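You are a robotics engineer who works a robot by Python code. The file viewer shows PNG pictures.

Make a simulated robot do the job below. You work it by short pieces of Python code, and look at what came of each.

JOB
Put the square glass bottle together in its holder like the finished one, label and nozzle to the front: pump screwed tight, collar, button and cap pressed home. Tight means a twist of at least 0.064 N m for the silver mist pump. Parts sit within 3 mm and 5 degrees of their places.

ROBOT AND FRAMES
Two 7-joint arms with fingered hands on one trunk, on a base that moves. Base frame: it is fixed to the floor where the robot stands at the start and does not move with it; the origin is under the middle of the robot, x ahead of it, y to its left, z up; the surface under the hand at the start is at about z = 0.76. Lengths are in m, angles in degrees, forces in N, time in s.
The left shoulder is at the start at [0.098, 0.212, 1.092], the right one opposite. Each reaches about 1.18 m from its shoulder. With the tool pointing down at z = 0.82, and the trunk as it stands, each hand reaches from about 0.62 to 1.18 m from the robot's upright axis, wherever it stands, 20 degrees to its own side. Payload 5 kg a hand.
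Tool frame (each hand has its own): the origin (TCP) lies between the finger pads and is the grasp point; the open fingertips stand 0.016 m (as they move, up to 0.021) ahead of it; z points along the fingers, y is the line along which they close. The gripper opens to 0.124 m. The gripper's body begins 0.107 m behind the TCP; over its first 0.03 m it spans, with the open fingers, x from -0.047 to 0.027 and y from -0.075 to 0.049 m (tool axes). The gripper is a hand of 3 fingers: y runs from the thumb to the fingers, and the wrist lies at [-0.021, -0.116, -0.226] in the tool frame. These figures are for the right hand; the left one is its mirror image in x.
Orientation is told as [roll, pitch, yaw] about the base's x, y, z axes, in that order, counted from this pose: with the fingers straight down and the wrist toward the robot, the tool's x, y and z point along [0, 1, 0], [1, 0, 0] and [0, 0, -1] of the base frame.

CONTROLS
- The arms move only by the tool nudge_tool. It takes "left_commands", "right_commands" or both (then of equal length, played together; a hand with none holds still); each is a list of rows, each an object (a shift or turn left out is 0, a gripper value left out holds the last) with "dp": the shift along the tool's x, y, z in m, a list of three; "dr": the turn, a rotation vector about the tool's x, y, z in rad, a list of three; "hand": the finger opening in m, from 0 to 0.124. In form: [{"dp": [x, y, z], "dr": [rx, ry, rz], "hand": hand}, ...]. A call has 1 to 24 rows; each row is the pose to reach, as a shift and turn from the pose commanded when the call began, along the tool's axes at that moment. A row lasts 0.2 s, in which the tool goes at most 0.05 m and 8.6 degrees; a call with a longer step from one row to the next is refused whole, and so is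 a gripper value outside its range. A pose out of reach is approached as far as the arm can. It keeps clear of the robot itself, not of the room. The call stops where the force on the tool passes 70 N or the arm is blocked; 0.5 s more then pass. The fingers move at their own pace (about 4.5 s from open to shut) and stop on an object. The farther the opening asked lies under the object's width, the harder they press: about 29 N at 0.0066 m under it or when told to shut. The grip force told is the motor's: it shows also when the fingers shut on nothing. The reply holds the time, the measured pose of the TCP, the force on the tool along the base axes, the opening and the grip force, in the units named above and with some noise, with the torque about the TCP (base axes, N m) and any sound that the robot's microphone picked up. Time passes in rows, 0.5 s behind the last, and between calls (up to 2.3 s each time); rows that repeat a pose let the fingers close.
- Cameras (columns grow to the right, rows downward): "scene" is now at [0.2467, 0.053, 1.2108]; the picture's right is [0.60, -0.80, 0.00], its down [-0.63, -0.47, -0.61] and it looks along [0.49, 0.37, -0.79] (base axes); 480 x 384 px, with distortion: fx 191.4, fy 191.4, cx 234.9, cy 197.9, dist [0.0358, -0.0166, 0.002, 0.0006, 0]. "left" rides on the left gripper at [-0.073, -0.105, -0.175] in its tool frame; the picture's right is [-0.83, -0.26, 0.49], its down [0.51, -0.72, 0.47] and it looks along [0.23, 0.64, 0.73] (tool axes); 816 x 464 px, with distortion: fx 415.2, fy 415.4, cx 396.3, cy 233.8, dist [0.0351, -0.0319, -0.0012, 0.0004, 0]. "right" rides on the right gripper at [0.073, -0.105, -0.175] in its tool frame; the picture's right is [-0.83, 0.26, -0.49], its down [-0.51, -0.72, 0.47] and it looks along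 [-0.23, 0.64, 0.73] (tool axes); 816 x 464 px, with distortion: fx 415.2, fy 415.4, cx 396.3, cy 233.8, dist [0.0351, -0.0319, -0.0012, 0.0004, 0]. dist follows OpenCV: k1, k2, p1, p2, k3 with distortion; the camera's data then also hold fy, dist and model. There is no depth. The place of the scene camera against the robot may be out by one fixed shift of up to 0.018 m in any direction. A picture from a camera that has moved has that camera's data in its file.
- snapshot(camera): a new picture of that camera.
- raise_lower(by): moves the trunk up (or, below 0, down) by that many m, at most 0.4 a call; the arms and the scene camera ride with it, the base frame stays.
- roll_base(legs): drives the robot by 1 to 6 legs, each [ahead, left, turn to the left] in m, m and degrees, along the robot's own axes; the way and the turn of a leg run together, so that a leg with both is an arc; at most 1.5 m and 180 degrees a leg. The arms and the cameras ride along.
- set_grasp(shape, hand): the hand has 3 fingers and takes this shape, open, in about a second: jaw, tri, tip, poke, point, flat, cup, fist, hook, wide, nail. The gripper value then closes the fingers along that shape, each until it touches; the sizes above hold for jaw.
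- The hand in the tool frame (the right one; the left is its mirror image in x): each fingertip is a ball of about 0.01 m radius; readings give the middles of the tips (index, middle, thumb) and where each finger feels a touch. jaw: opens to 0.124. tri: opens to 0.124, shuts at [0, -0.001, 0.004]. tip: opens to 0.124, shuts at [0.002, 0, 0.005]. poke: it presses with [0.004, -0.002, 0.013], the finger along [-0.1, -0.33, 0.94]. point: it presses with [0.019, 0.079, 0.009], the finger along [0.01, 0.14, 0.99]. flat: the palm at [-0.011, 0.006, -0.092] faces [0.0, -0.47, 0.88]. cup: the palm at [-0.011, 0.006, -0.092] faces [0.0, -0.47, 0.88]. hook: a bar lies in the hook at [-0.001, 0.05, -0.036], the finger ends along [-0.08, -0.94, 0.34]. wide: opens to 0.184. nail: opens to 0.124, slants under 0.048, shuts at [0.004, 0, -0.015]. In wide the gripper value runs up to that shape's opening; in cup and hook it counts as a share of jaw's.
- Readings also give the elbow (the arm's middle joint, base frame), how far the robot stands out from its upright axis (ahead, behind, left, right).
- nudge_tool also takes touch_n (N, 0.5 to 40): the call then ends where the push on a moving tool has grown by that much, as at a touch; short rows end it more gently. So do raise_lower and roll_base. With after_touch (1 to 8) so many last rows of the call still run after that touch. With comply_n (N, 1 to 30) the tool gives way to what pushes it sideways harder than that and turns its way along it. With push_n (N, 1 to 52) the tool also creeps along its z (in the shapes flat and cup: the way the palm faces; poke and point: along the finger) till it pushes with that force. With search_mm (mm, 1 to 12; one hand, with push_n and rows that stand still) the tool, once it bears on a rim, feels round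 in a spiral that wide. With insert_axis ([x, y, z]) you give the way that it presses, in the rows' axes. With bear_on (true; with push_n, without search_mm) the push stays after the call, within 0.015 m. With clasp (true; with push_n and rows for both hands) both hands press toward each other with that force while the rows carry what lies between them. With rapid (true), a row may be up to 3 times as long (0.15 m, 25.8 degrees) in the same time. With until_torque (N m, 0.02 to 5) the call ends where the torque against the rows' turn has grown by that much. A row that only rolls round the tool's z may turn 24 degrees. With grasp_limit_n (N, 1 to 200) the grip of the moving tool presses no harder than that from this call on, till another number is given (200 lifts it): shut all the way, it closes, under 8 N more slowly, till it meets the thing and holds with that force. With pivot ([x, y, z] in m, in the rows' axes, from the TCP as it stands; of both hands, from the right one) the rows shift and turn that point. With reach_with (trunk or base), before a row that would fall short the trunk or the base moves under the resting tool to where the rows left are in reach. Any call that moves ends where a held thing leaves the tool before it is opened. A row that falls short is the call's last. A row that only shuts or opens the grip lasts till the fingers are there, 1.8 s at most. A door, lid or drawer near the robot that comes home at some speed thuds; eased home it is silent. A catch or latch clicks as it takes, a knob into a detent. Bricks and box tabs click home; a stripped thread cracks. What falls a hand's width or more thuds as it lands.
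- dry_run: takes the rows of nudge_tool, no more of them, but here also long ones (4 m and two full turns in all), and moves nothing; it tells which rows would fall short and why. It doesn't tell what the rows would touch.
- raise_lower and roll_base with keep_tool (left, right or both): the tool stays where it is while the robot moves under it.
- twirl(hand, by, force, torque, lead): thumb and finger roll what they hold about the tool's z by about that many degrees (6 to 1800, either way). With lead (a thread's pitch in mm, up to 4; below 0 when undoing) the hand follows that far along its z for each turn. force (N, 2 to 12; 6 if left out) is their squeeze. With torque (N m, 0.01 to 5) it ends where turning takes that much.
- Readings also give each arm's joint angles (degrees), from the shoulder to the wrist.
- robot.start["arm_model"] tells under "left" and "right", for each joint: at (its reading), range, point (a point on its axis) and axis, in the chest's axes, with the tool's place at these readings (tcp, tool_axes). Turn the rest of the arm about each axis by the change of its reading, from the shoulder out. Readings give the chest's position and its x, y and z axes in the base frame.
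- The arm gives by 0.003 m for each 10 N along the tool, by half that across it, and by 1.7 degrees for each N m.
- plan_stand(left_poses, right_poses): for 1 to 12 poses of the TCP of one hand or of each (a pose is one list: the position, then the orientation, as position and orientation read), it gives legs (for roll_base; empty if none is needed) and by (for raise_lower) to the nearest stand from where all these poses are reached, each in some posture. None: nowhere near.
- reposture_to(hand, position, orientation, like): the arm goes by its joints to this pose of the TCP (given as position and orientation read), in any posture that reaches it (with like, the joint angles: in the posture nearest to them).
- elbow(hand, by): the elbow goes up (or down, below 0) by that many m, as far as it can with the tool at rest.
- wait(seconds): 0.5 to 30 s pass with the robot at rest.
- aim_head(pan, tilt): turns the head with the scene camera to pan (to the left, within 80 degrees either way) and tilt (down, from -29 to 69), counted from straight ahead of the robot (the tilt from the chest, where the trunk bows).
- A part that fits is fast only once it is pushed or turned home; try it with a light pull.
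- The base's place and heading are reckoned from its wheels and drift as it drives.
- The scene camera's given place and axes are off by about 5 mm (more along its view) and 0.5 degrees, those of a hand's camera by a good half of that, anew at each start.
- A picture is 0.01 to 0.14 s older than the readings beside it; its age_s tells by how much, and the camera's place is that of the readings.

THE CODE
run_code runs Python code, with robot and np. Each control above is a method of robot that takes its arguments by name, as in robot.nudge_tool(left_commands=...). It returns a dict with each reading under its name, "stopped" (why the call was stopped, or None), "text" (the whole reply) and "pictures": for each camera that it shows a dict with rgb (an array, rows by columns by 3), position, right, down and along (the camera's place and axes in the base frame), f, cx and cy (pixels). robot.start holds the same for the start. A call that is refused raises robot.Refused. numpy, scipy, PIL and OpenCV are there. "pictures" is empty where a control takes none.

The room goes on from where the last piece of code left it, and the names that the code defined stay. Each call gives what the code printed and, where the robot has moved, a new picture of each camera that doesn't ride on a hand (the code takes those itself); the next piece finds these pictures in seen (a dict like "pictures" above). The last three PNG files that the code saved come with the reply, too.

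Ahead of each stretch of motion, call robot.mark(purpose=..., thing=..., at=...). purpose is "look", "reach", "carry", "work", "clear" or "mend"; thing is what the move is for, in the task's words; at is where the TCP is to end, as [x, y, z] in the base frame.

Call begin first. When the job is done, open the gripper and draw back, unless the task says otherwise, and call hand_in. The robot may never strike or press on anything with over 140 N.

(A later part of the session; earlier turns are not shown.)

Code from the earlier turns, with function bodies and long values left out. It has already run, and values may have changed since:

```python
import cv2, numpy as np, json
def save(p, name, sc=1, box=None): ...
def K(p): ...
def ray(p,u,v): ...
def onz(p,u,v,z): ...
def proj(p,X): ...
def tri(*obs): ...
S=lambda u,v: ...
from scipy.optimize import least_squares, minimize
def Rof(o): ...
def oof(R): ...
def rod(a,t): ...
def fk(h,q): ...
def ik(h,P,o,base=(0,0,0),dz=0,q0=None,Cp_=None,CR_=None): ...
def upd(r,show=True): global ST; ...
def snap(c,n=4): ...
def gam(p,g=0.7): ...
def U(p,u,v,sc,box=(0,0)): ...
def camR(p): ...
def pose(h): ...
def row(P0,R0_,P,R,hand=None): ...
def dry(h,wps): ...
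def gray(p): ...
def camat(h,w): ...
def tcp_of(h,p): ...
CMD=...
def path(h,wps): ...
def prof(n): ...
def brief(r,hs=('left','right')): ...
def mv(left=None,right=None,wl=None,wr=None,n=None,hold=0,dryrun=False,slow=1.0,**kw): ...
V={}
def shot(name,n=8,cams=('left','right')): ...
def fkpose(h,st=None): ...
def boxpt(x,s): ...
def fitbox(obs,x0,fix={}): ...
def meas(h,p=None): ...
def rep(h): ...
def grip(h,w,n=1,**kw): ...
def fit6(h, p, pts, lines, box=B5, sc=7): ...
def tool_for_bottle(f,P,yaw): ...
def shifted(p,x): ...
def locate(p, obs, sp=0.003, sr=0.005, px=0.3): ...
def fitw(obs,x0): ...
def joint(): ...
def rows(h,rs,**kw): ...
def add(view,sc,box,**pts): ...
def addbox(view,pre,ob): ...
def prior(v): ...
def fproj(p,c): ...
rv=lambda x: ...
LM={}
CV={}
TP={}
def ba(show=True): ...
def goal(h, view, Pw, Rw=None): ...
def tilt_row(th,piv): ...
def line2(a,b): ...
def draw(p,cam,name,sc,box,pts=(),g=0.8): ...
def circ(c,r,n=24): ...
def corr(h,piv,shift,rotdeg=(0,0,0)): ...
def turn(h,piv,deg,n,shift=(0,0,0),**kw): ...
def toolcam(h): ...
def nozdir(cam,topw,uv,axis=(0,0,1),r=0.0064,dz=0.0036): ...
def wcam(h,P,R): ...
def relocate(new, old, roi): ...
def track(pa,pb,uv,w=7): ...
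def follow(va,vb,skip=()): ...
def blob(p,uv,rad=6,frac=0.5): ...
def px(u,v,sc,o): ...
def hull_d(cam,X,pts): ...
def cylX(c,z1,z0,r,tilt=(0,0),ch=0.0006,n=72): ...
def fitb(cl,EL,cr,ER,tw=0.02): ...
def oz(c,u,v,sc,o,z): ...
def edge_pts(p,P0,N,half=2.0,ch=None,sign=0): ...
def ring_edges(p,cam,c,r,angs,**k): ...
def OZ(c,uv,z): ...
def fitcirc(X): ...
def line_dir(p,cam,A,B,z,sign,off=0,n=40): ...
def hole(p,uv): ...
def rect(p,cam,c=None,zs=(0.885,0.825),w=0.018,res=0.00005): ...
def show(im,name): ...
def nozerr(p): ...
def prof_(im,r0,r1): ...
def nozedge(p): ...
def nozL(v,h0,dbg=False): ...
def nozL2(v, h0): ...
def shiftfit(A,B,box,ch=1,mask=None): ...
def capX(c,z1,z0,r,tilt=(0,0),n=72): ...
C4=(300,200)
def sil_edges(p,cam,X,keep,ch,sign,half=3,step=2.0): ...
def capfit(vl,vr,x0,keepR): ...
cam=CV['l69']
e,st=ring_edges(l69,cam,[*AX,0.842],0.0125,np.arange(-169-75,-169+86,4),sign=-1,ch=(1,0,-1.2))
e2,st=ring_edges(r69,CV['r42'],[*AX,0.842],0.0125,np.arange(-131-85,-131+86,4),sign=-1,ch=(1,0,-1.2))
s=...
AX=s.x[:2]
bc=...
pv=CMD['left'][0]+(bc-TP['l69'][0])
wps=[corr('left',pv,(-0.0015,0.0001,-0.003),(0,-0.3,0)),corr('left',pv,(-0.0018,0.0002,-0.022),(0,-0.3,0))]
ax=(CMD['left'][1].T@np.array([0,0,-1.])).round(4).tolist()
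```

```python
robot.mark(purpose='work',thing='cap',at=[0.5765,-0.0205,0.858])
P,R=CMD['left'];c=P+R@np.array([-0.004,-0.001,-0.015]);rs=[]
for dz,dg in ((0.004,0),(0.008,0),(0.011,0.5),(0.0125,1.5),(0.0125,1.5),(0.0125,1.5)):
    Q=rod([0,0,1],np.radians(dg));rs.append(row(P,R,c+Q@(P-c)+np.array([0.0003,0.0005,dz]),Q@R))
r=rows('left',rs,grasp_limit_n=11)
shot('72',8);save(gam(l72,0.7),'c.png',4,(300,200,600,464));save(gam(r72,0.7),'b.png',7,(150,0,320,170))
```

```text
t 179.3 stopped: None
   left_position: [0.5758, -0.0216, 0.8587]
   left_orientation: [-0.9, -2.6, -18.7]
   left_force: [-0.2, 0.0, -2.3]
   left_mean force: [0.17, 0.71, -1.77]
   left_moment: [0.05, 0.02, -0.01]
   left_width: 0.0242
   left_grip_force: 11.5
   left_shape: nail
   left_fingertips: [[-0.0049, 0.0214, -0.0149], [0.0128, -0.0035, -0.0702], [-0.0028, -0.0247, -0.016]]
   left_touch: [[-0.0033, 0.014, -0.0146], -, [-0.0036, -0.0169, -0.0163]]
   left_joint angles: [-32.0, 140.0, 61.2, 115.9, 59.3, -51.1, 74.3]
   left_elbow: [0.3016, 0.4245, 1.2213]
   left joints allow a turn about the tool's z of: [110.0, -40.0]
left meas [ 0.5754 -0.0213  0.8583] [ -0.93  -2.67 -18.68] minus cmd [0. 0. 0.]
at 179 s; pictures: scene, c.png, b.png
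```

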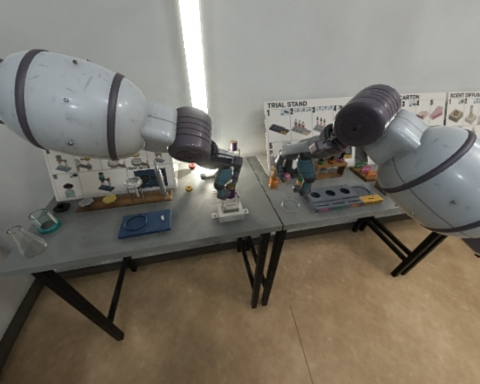

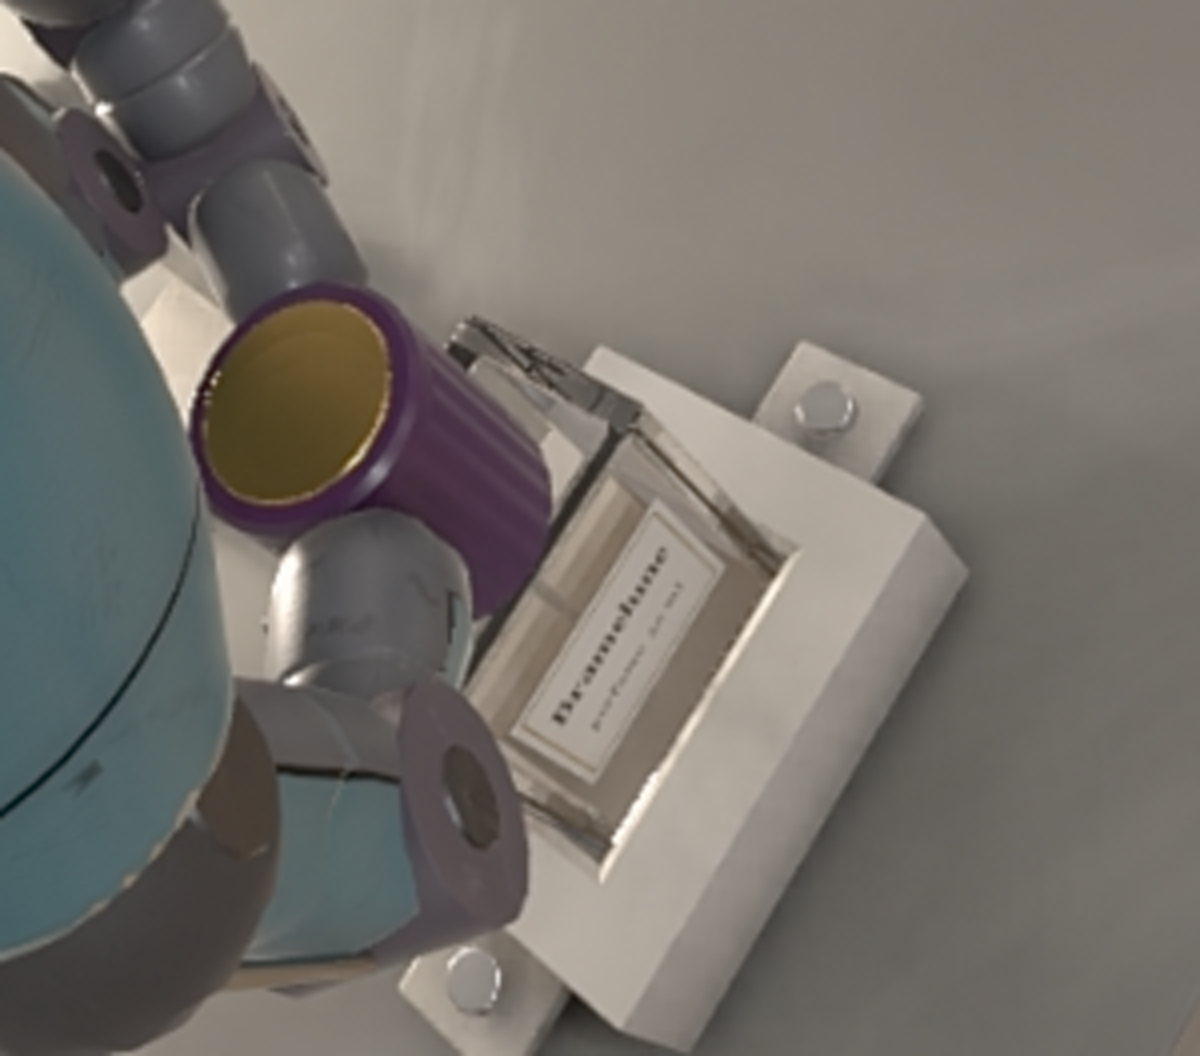

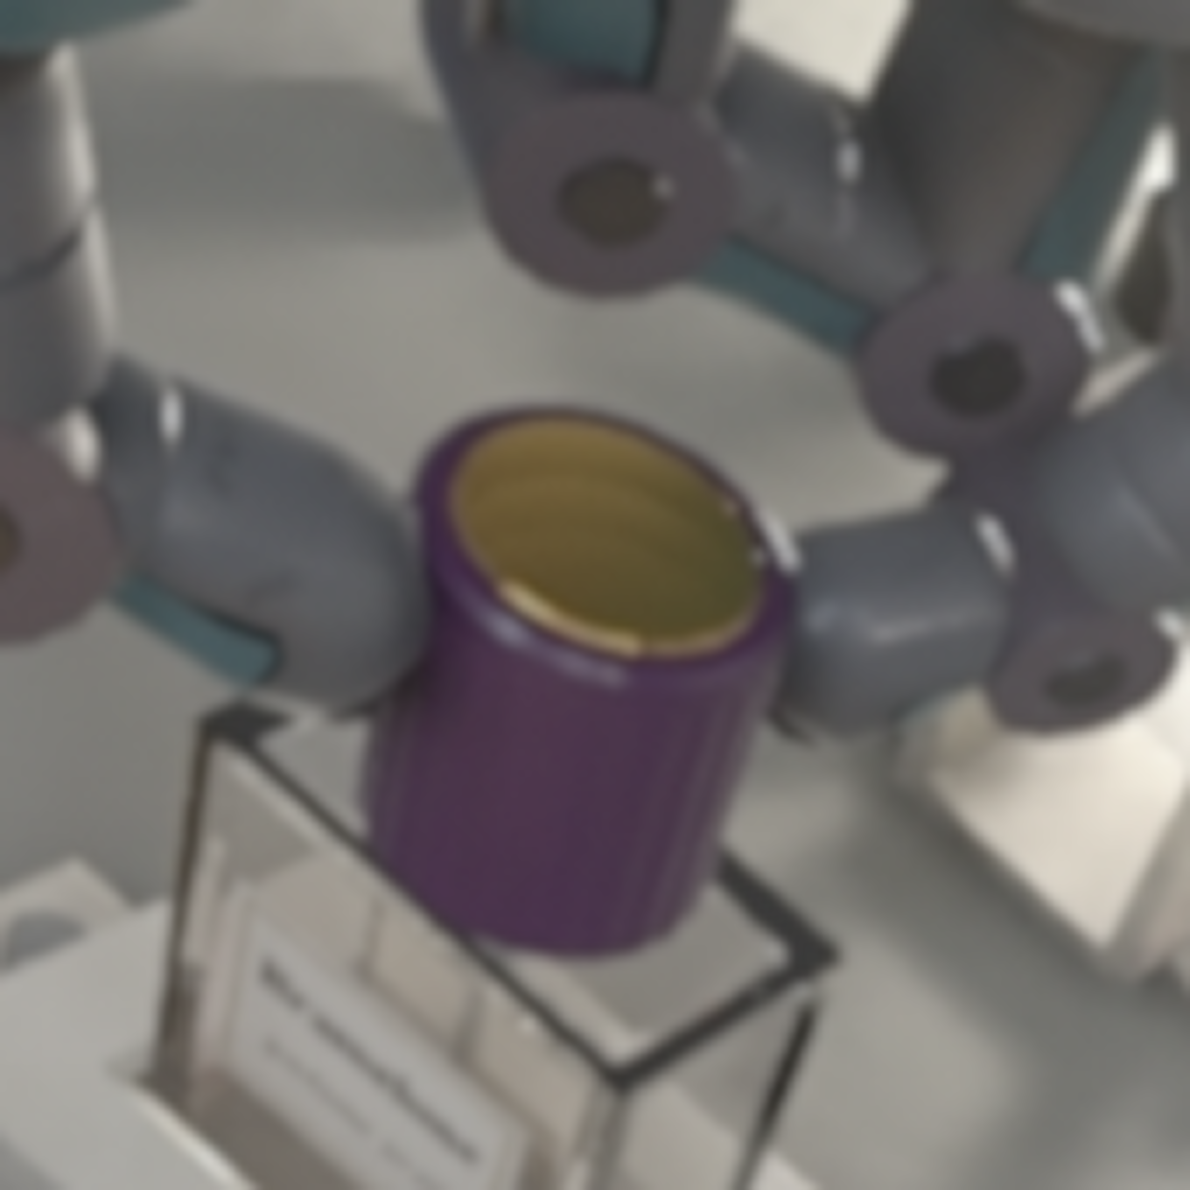

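```python
S7=(150,0)
def byaw(p,A,B):
    im=np.asarray(p['rgb'],float).mean(2);A=px(*A,7,S7);B=px(*B,7,S7);T=(B-A)/np.linalg.norm(B-A);N=np.array([T[1],-T[0]])
    ts=np.r_[np.linspace(0.08,0.3,14),np.linspace(0.72,0.92,14)]
    e,st=edge_pts(p,A+ts[:,None]*(B-A),[N]*len(ts),sign=-1,half=2.5);X=np.array([OZ(CV['r42'],u,0.841) for u in e])[:,:2]
    d=np.linalg.svd(X-X.mean(0))[2][0];d*=np.sign(d[1]);return round(np.degrees(np.arctan2(d[1],d[0]))-90,2)
print(byaw(r65,(212,735),(598,1092)),byaw(r70,(215,735),(603,1092)),byaw(r71,(218,735),(605,1093)),byaw(r72,(210,732),(615,1087)))
for v,A,B,A2,B2 in (('l71',(586,787),(724,567),(685,1052),(965,556)),('l72',(593,785),(727,566),(687,1053),(970,575))):
    cam=wcam('left',*prior(v));print(v,line_dir(V[v],cam,px(*A,4,C4),px(*B,4,C4),0.795,0),line_dir(V[v],cam,px(*A2,4,C4),px(*B2,4,C4),0.761,0))
```

```text
13.48 13.6 13.83 15.53
l71 (np.float64(13.78), np.float64(0.04), 37) (np.float64(15.08), np.float64(0.05), 30)
l72 (np.float64(15.59), np.float64(0.05), 34) (np.float64(15.12), np.float64(0.05), 31)
at 179 s; pictures: none, as the robot has not moved
```

```python
robot.mark(purpose='work',thing='cap',at=[0.5757,-0.021,0.855])
P,R=CMD['left'];c=P+R@np.array([-0.004,-0.001,-0.015]);rs=[]
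for dz,dg in ((-0.0015,0.4),(-0.003,0.5),(-0.0042,0.5),(-0.0042,0.5),(-0.0042,0.5)):
    Q=rod([0,0,1],np.radians(dg));rs.append(row(P,R,c+Q@(P-c)+np.array([0.0005,0.0004,dz]),Q@R))
r=rows('left',rs,grasp_limit_n=6)
if r['left_mean force'][2]>-0.3:
    robot.mark(purpose='clear',thing='cap',at=[0.5757,-0.021,0.855])
    r=grip('left',0.044)
shot('73',8);save(gam(l73,0.7),'c.png',4,(300,200,600,464));save(gam(r73,0.7),'b.png',7,(150,0,320,170))
print(byaw(r73,(208,742),(615,1090)))
```

```text
t 180.4 stopped: None
   left_position: [0.5755, -0.0203, 0.8565]
   left_orientation: [-1.0, -2.6, -18.3]
   left_force: [0.9, 0.7, 2.2]
   left_mean force: [0.56, -0.36, 1.21]
   left_moment: [0.01, 0.04, 0.01]
   left_width: 0.0244
   left_grip_force: 6.1
   left_shape: nail
   left_fingertips: [[-0.0053, 0.0211, -0.0142], [0.0128, -0.0035, -0.0702], [-0.0028, -0.0247, -0.016]]
   left_touch: [[-0.0045, 0.0136, -0.015], -, [-0.0042, -0.0173, -0.016]]
   left_joint angles: [-32.2, 140.0, 61.1, 115.9, 58.8, -51.3, 75.0]
   left_elbow: [0.3032, 0.4265, 1.222]
   left joints allow a turn about the tool's z of: [110.0, -40.0]
left meas [ 0.5753 -0.0204  0.8556] [ -0.97  -2.63 -18.24] minus cmd [0. 0. 0.]
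t 181.8 stopped: None
   left_position: [0.5757, -0.0212, 0.8557]
   left_orientation: [-0.9, -2.6, -18.3]
   left_force: [0.5, 0.1, -0.7]
   left_mean force: [0.34, -0.25, 0.74]
   left_moment: [0.04, -0.03, 0.0]
   left_width: 0.0451
   left_grip_force: 0.1
   left_shape: nail
   left_fingertips: [[-0.0032, 0.0306, -0.0151], [0.0129, -0.0054, -0.0581], [-0.0024, -0.0341, -0.0166]]
   left_joint angles: [-32.3, 140.0, 61.0, 116.0, 58.7, -51.3, 75.1]
   left_elbow: [0.3027, 0.428, 1.2183]
   left joints allow a turn about the tool's z of: [110.0, -40.0]
16.72
at 182 s; pictures: scene, c.png, b.png
```

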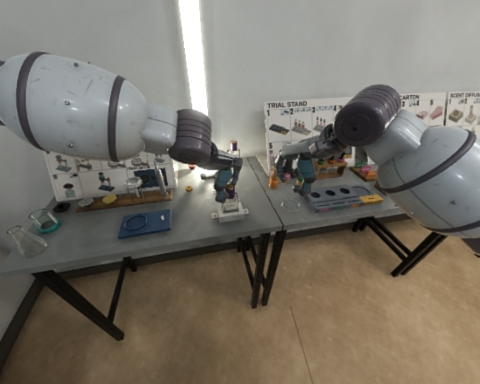

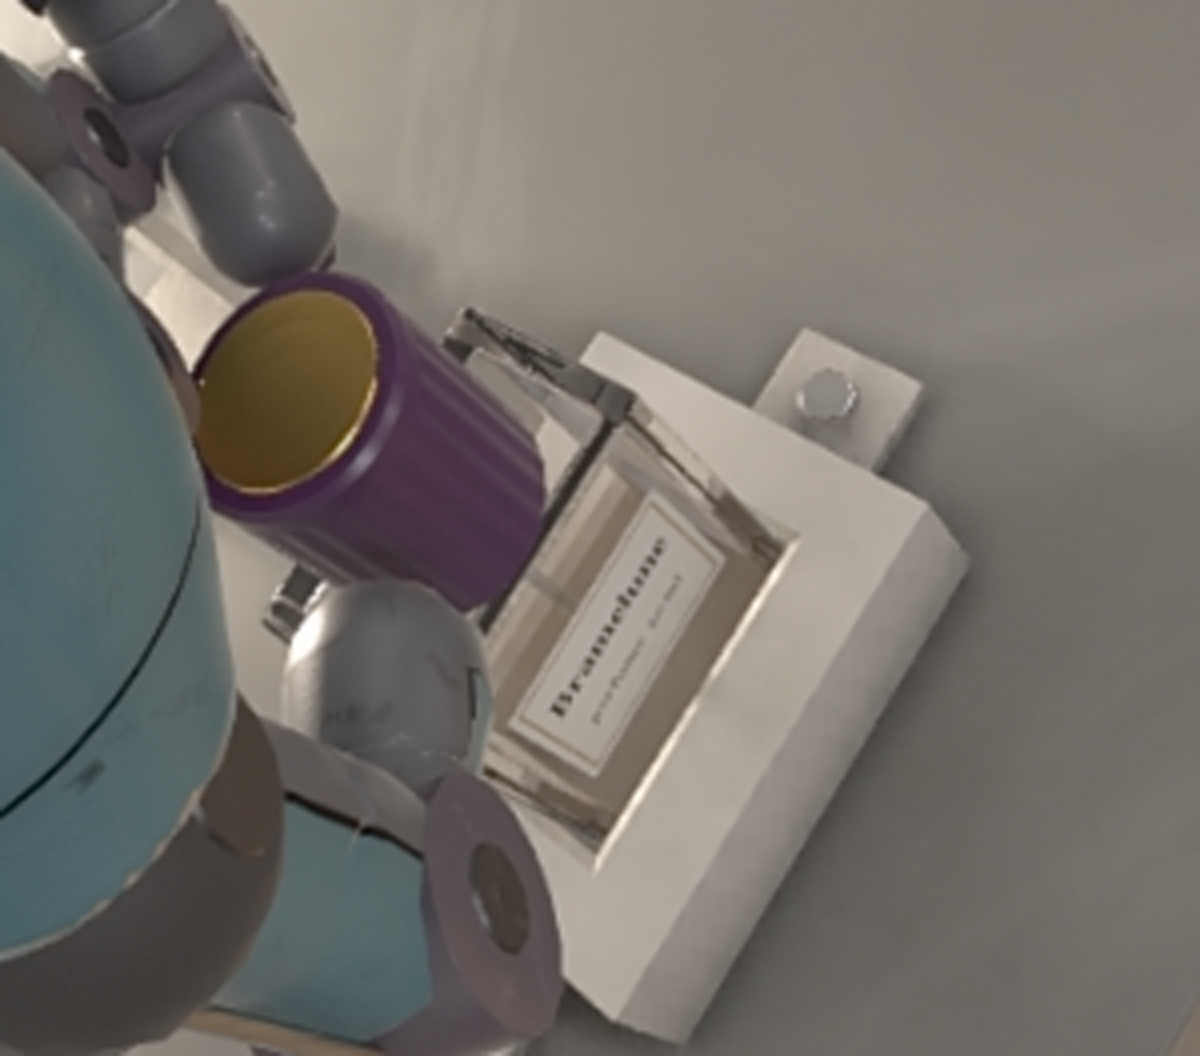

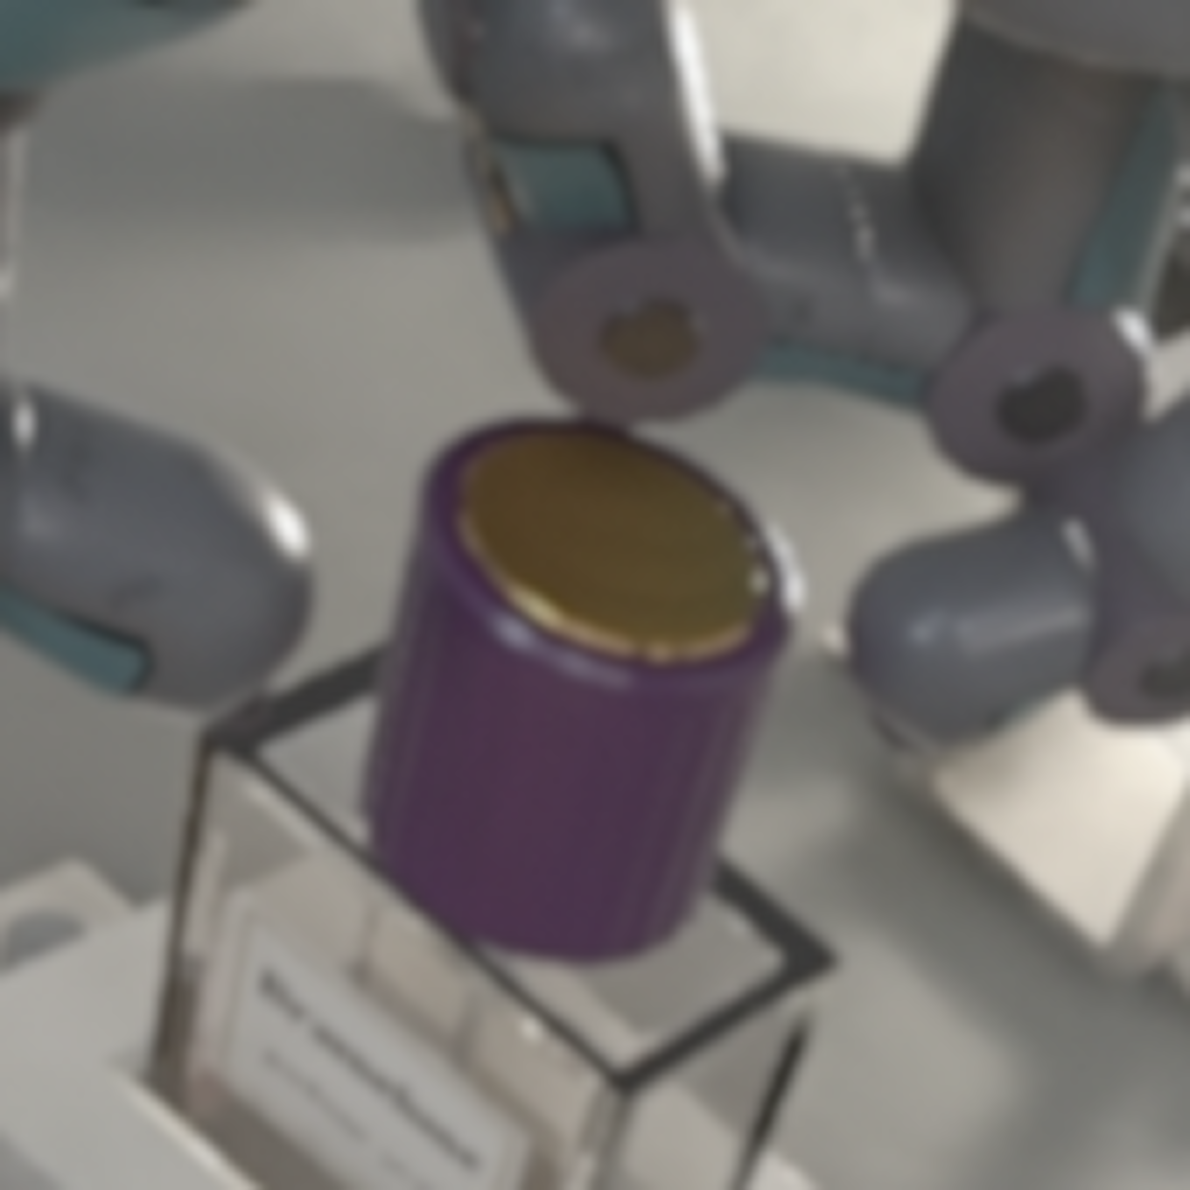

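```python
P,R=CMD['left']
wps=[[P[0],P[1],0.915,*oof(R)],[0.52,0.10,0.95,0,-2.5,-12]]
d=mv(left=wps,wl=0.046,n=8,dryrun=True)
f,c=path('left',wps);print([f(u)[0].round(3).tolist() for u in prof(8)[0]])
if 'every row is in reach' in d['text']:
    robot.mark(purpose='clear',thing='cap',at=[0.52,0.10,0.95])
    r=mv(left=wps,n=8);rep('left')
    shot('74',10);save(gam(l74,0.8),'a.png',1.6);save(gam(r74,0.8),'b.png',6,(110,40,310,240));save(gam(r74,0.8),'c.png',1.6)
```

```text
8 rows every row is in reach
left fingertips at the last pose, as now bent (base frame): [[0.551, 0.091, 0.965], [0.517, 0.114, 1.006], [0.486, 0.105, 0.964]]
[[0.575, -0.02, 0.869], [0.575, -0.02, 0.893], [0.572, -0.013, 0.917], [0.56, 0.014, 0.925], [0.547, 0.04, 0.933], [0.535, 0.067, 0.94], [0.525, 0.088, 0.947], [0.52, 0.1, 0.95]]
t 183.9 stopped: None
   left_position: [0.5204, 0.1013, 0.9504]
   left_orientation: [-0.1, -2.7, -12.3]
   left_force: [-0.8, -0.1, 0.5]
   left_moment: [0.01, 0.01, 0.04]
   left_width: 0.0447
   left_grip_force: 0.0
   left_shape: nail
   left_fingertips: [[-0.0032, 0.0306, -0.0151], [0.013, -0.0045, -0.0569], [-0.0025, -0.0337, -0.0163]]
   left_joint angles: [-19.3, 123.5, 59.8, 126.4, 68.1, -58.7, 67.3]
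   left_elbow: [0.1903, 0.5332, 1.2443]
   left joints allow a turn about the tool's z of: [200.0, -110.0]
left meas [0.5201 0.1017 0.9492] [ -0.11  -2.72 -12.23] minus cmd [ 0.0001  0.0017 -0.0008]
at 184 s; pictures: scene, a.png, b.png, c.png
```

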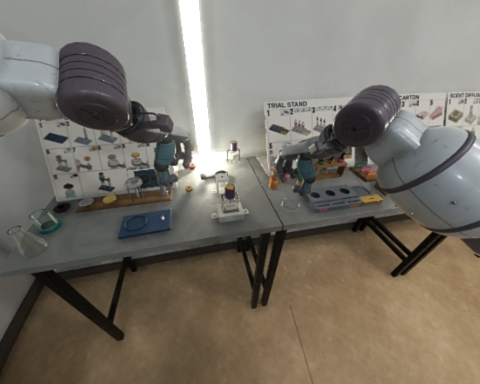

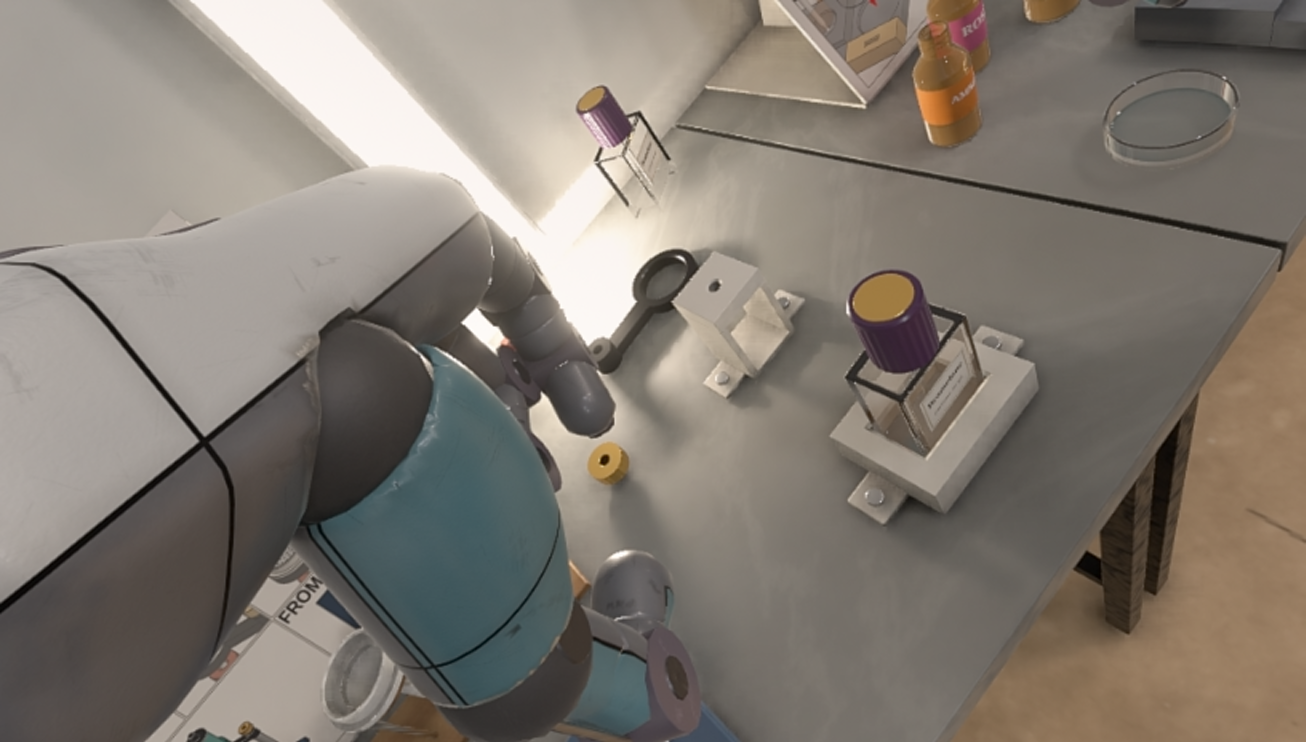

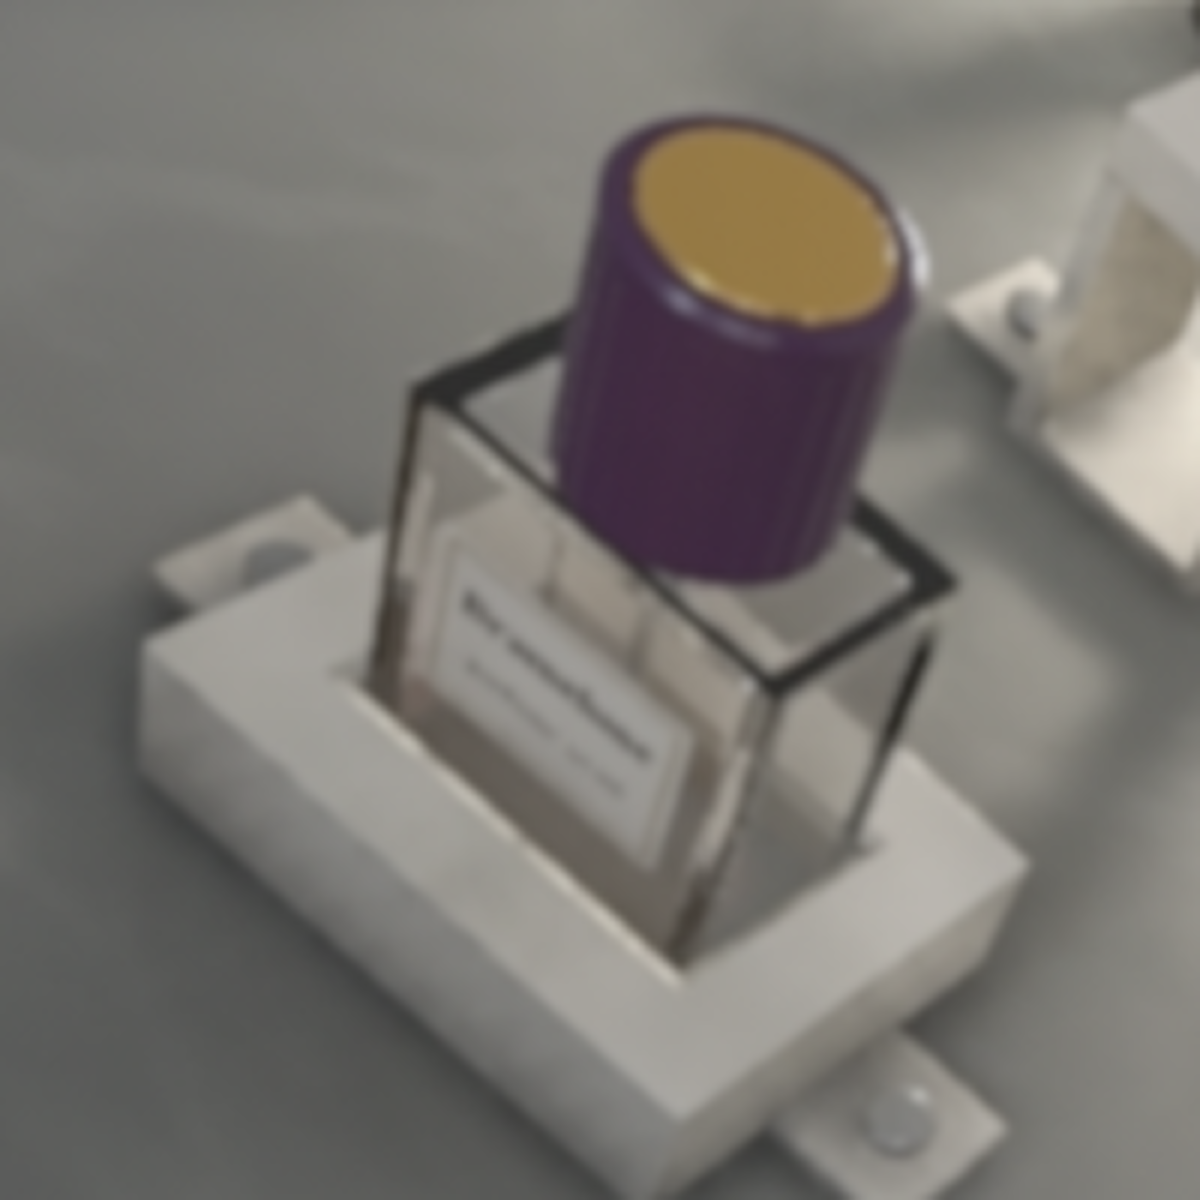

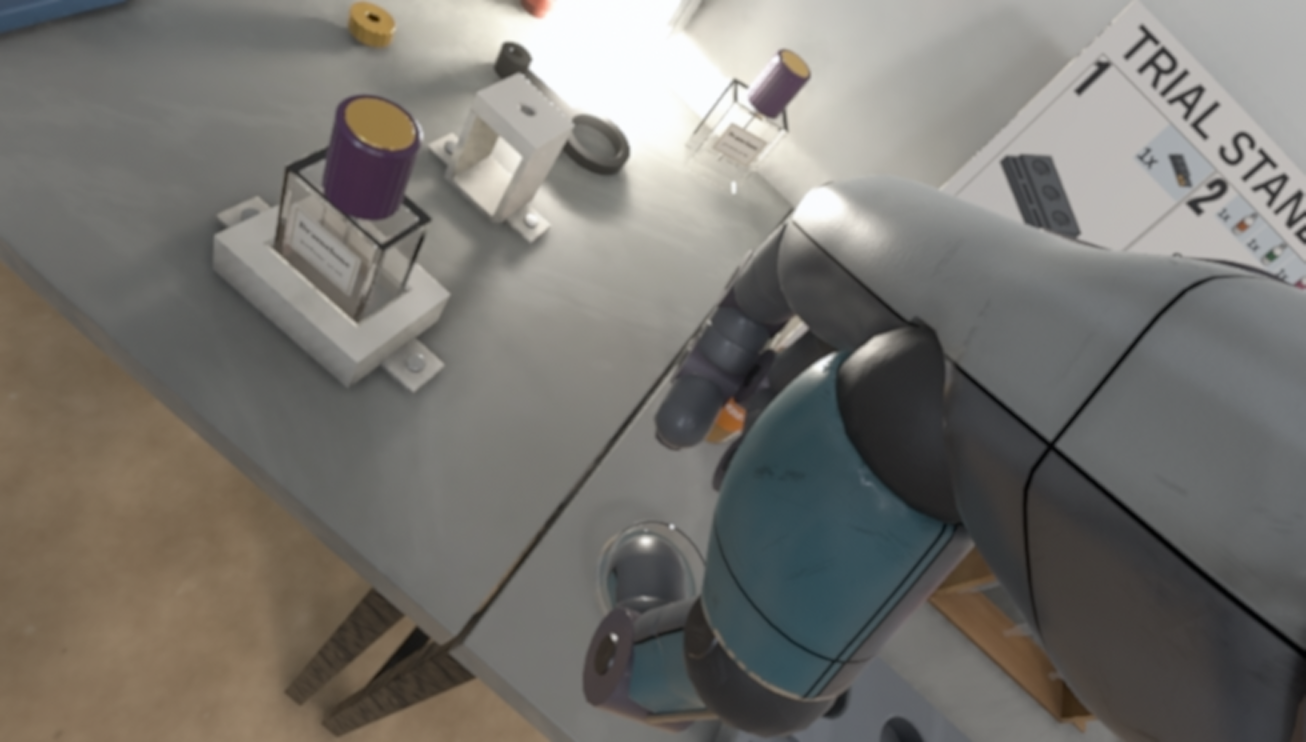

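```python
add('l74',1.6,(0,0),hL=(874,496),hNLt=(938,498),hNRt=(1034,363),hFLt=(830,434),sL=(722,378),nut=(605,460),capF=(884,295),fin=(593,98))
add('r42',6,(110,40),capF=(765,225))
ba(False);print('cap top',LM['capF'],'axis',AX,'sample top',LM['fin'])
c74=CV['l74'];cr=CV['r42']
sh=[tri(U(c74,*a,1.6,(0,0)),U(cr,*b,1.6,(0,0)))[0] for a,b in (((902,405),(286,167)),((966,315),(382,249)))]
print('shoulder',sh,'cap over shoulder',LM['capF'][2]-np.mean([s[2] for s in sh]))
print('sample top over table',LM['fin'][2]-0.761,'ours over pocket floor',LM['capF'][2]-0.7685)
print('holder centre',(LM['hL']+LM['hR'])/2)
save(gam(l74,0.9),'a.png',8,(340,40,450,150));save(gam(l74,0.7),'b.png',6,(500,155,670,335))
```

```text
HE left [-0.3  0.4  1.4] [-0.15  0.09 -0.17] sd [0.5 0.5 1.5] right [ 3.4 -1.8 -1.4] [-0.02  0.06  0.08] sd [0.6 0.5 1.5] pre [-0.5987  1.586  -2.9229]
cap top [ 0.5732 -0.0237  0.8811] axis [ 0.5736 -0.0229] sample top [ 0.9139 -0.0153  0.8741]
shoulder [array([ 0.5527, -0.0026,  0.8387]), array([ 0.5661, -0.0516,  0.8417])] cap over shoulder 0.04094203507491467
sample top over table 0.11305496229807188 ours over pocket floor 0.1126197879583638
holder centre [ 0.5739 -0.023   0.7684]
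at 184 s; pictures: a.png, b.png
```

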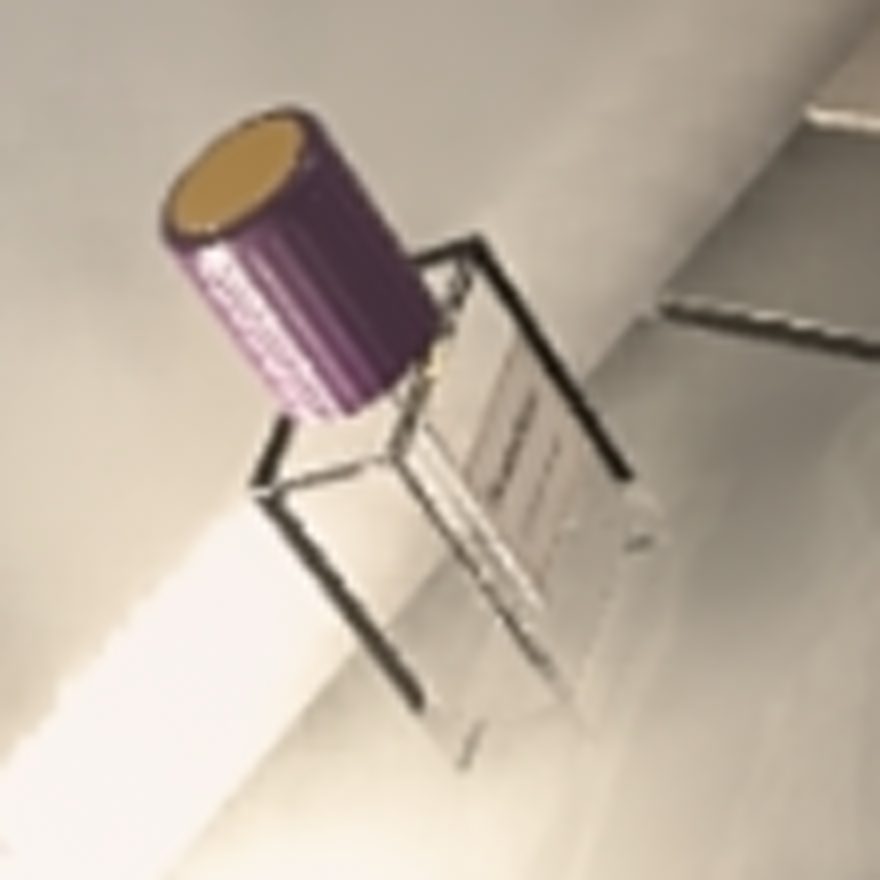

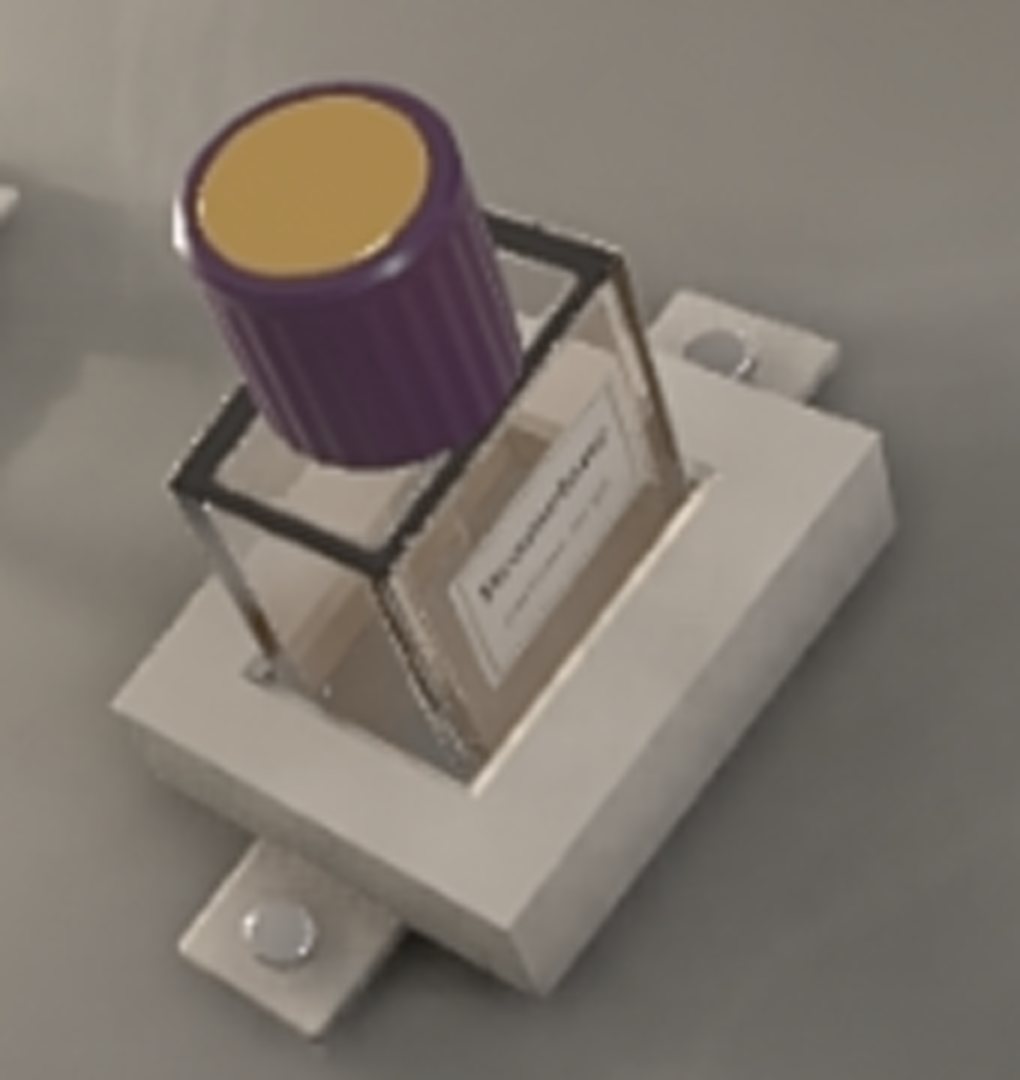

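Request:
hand_in()

```text
Handed in.
```

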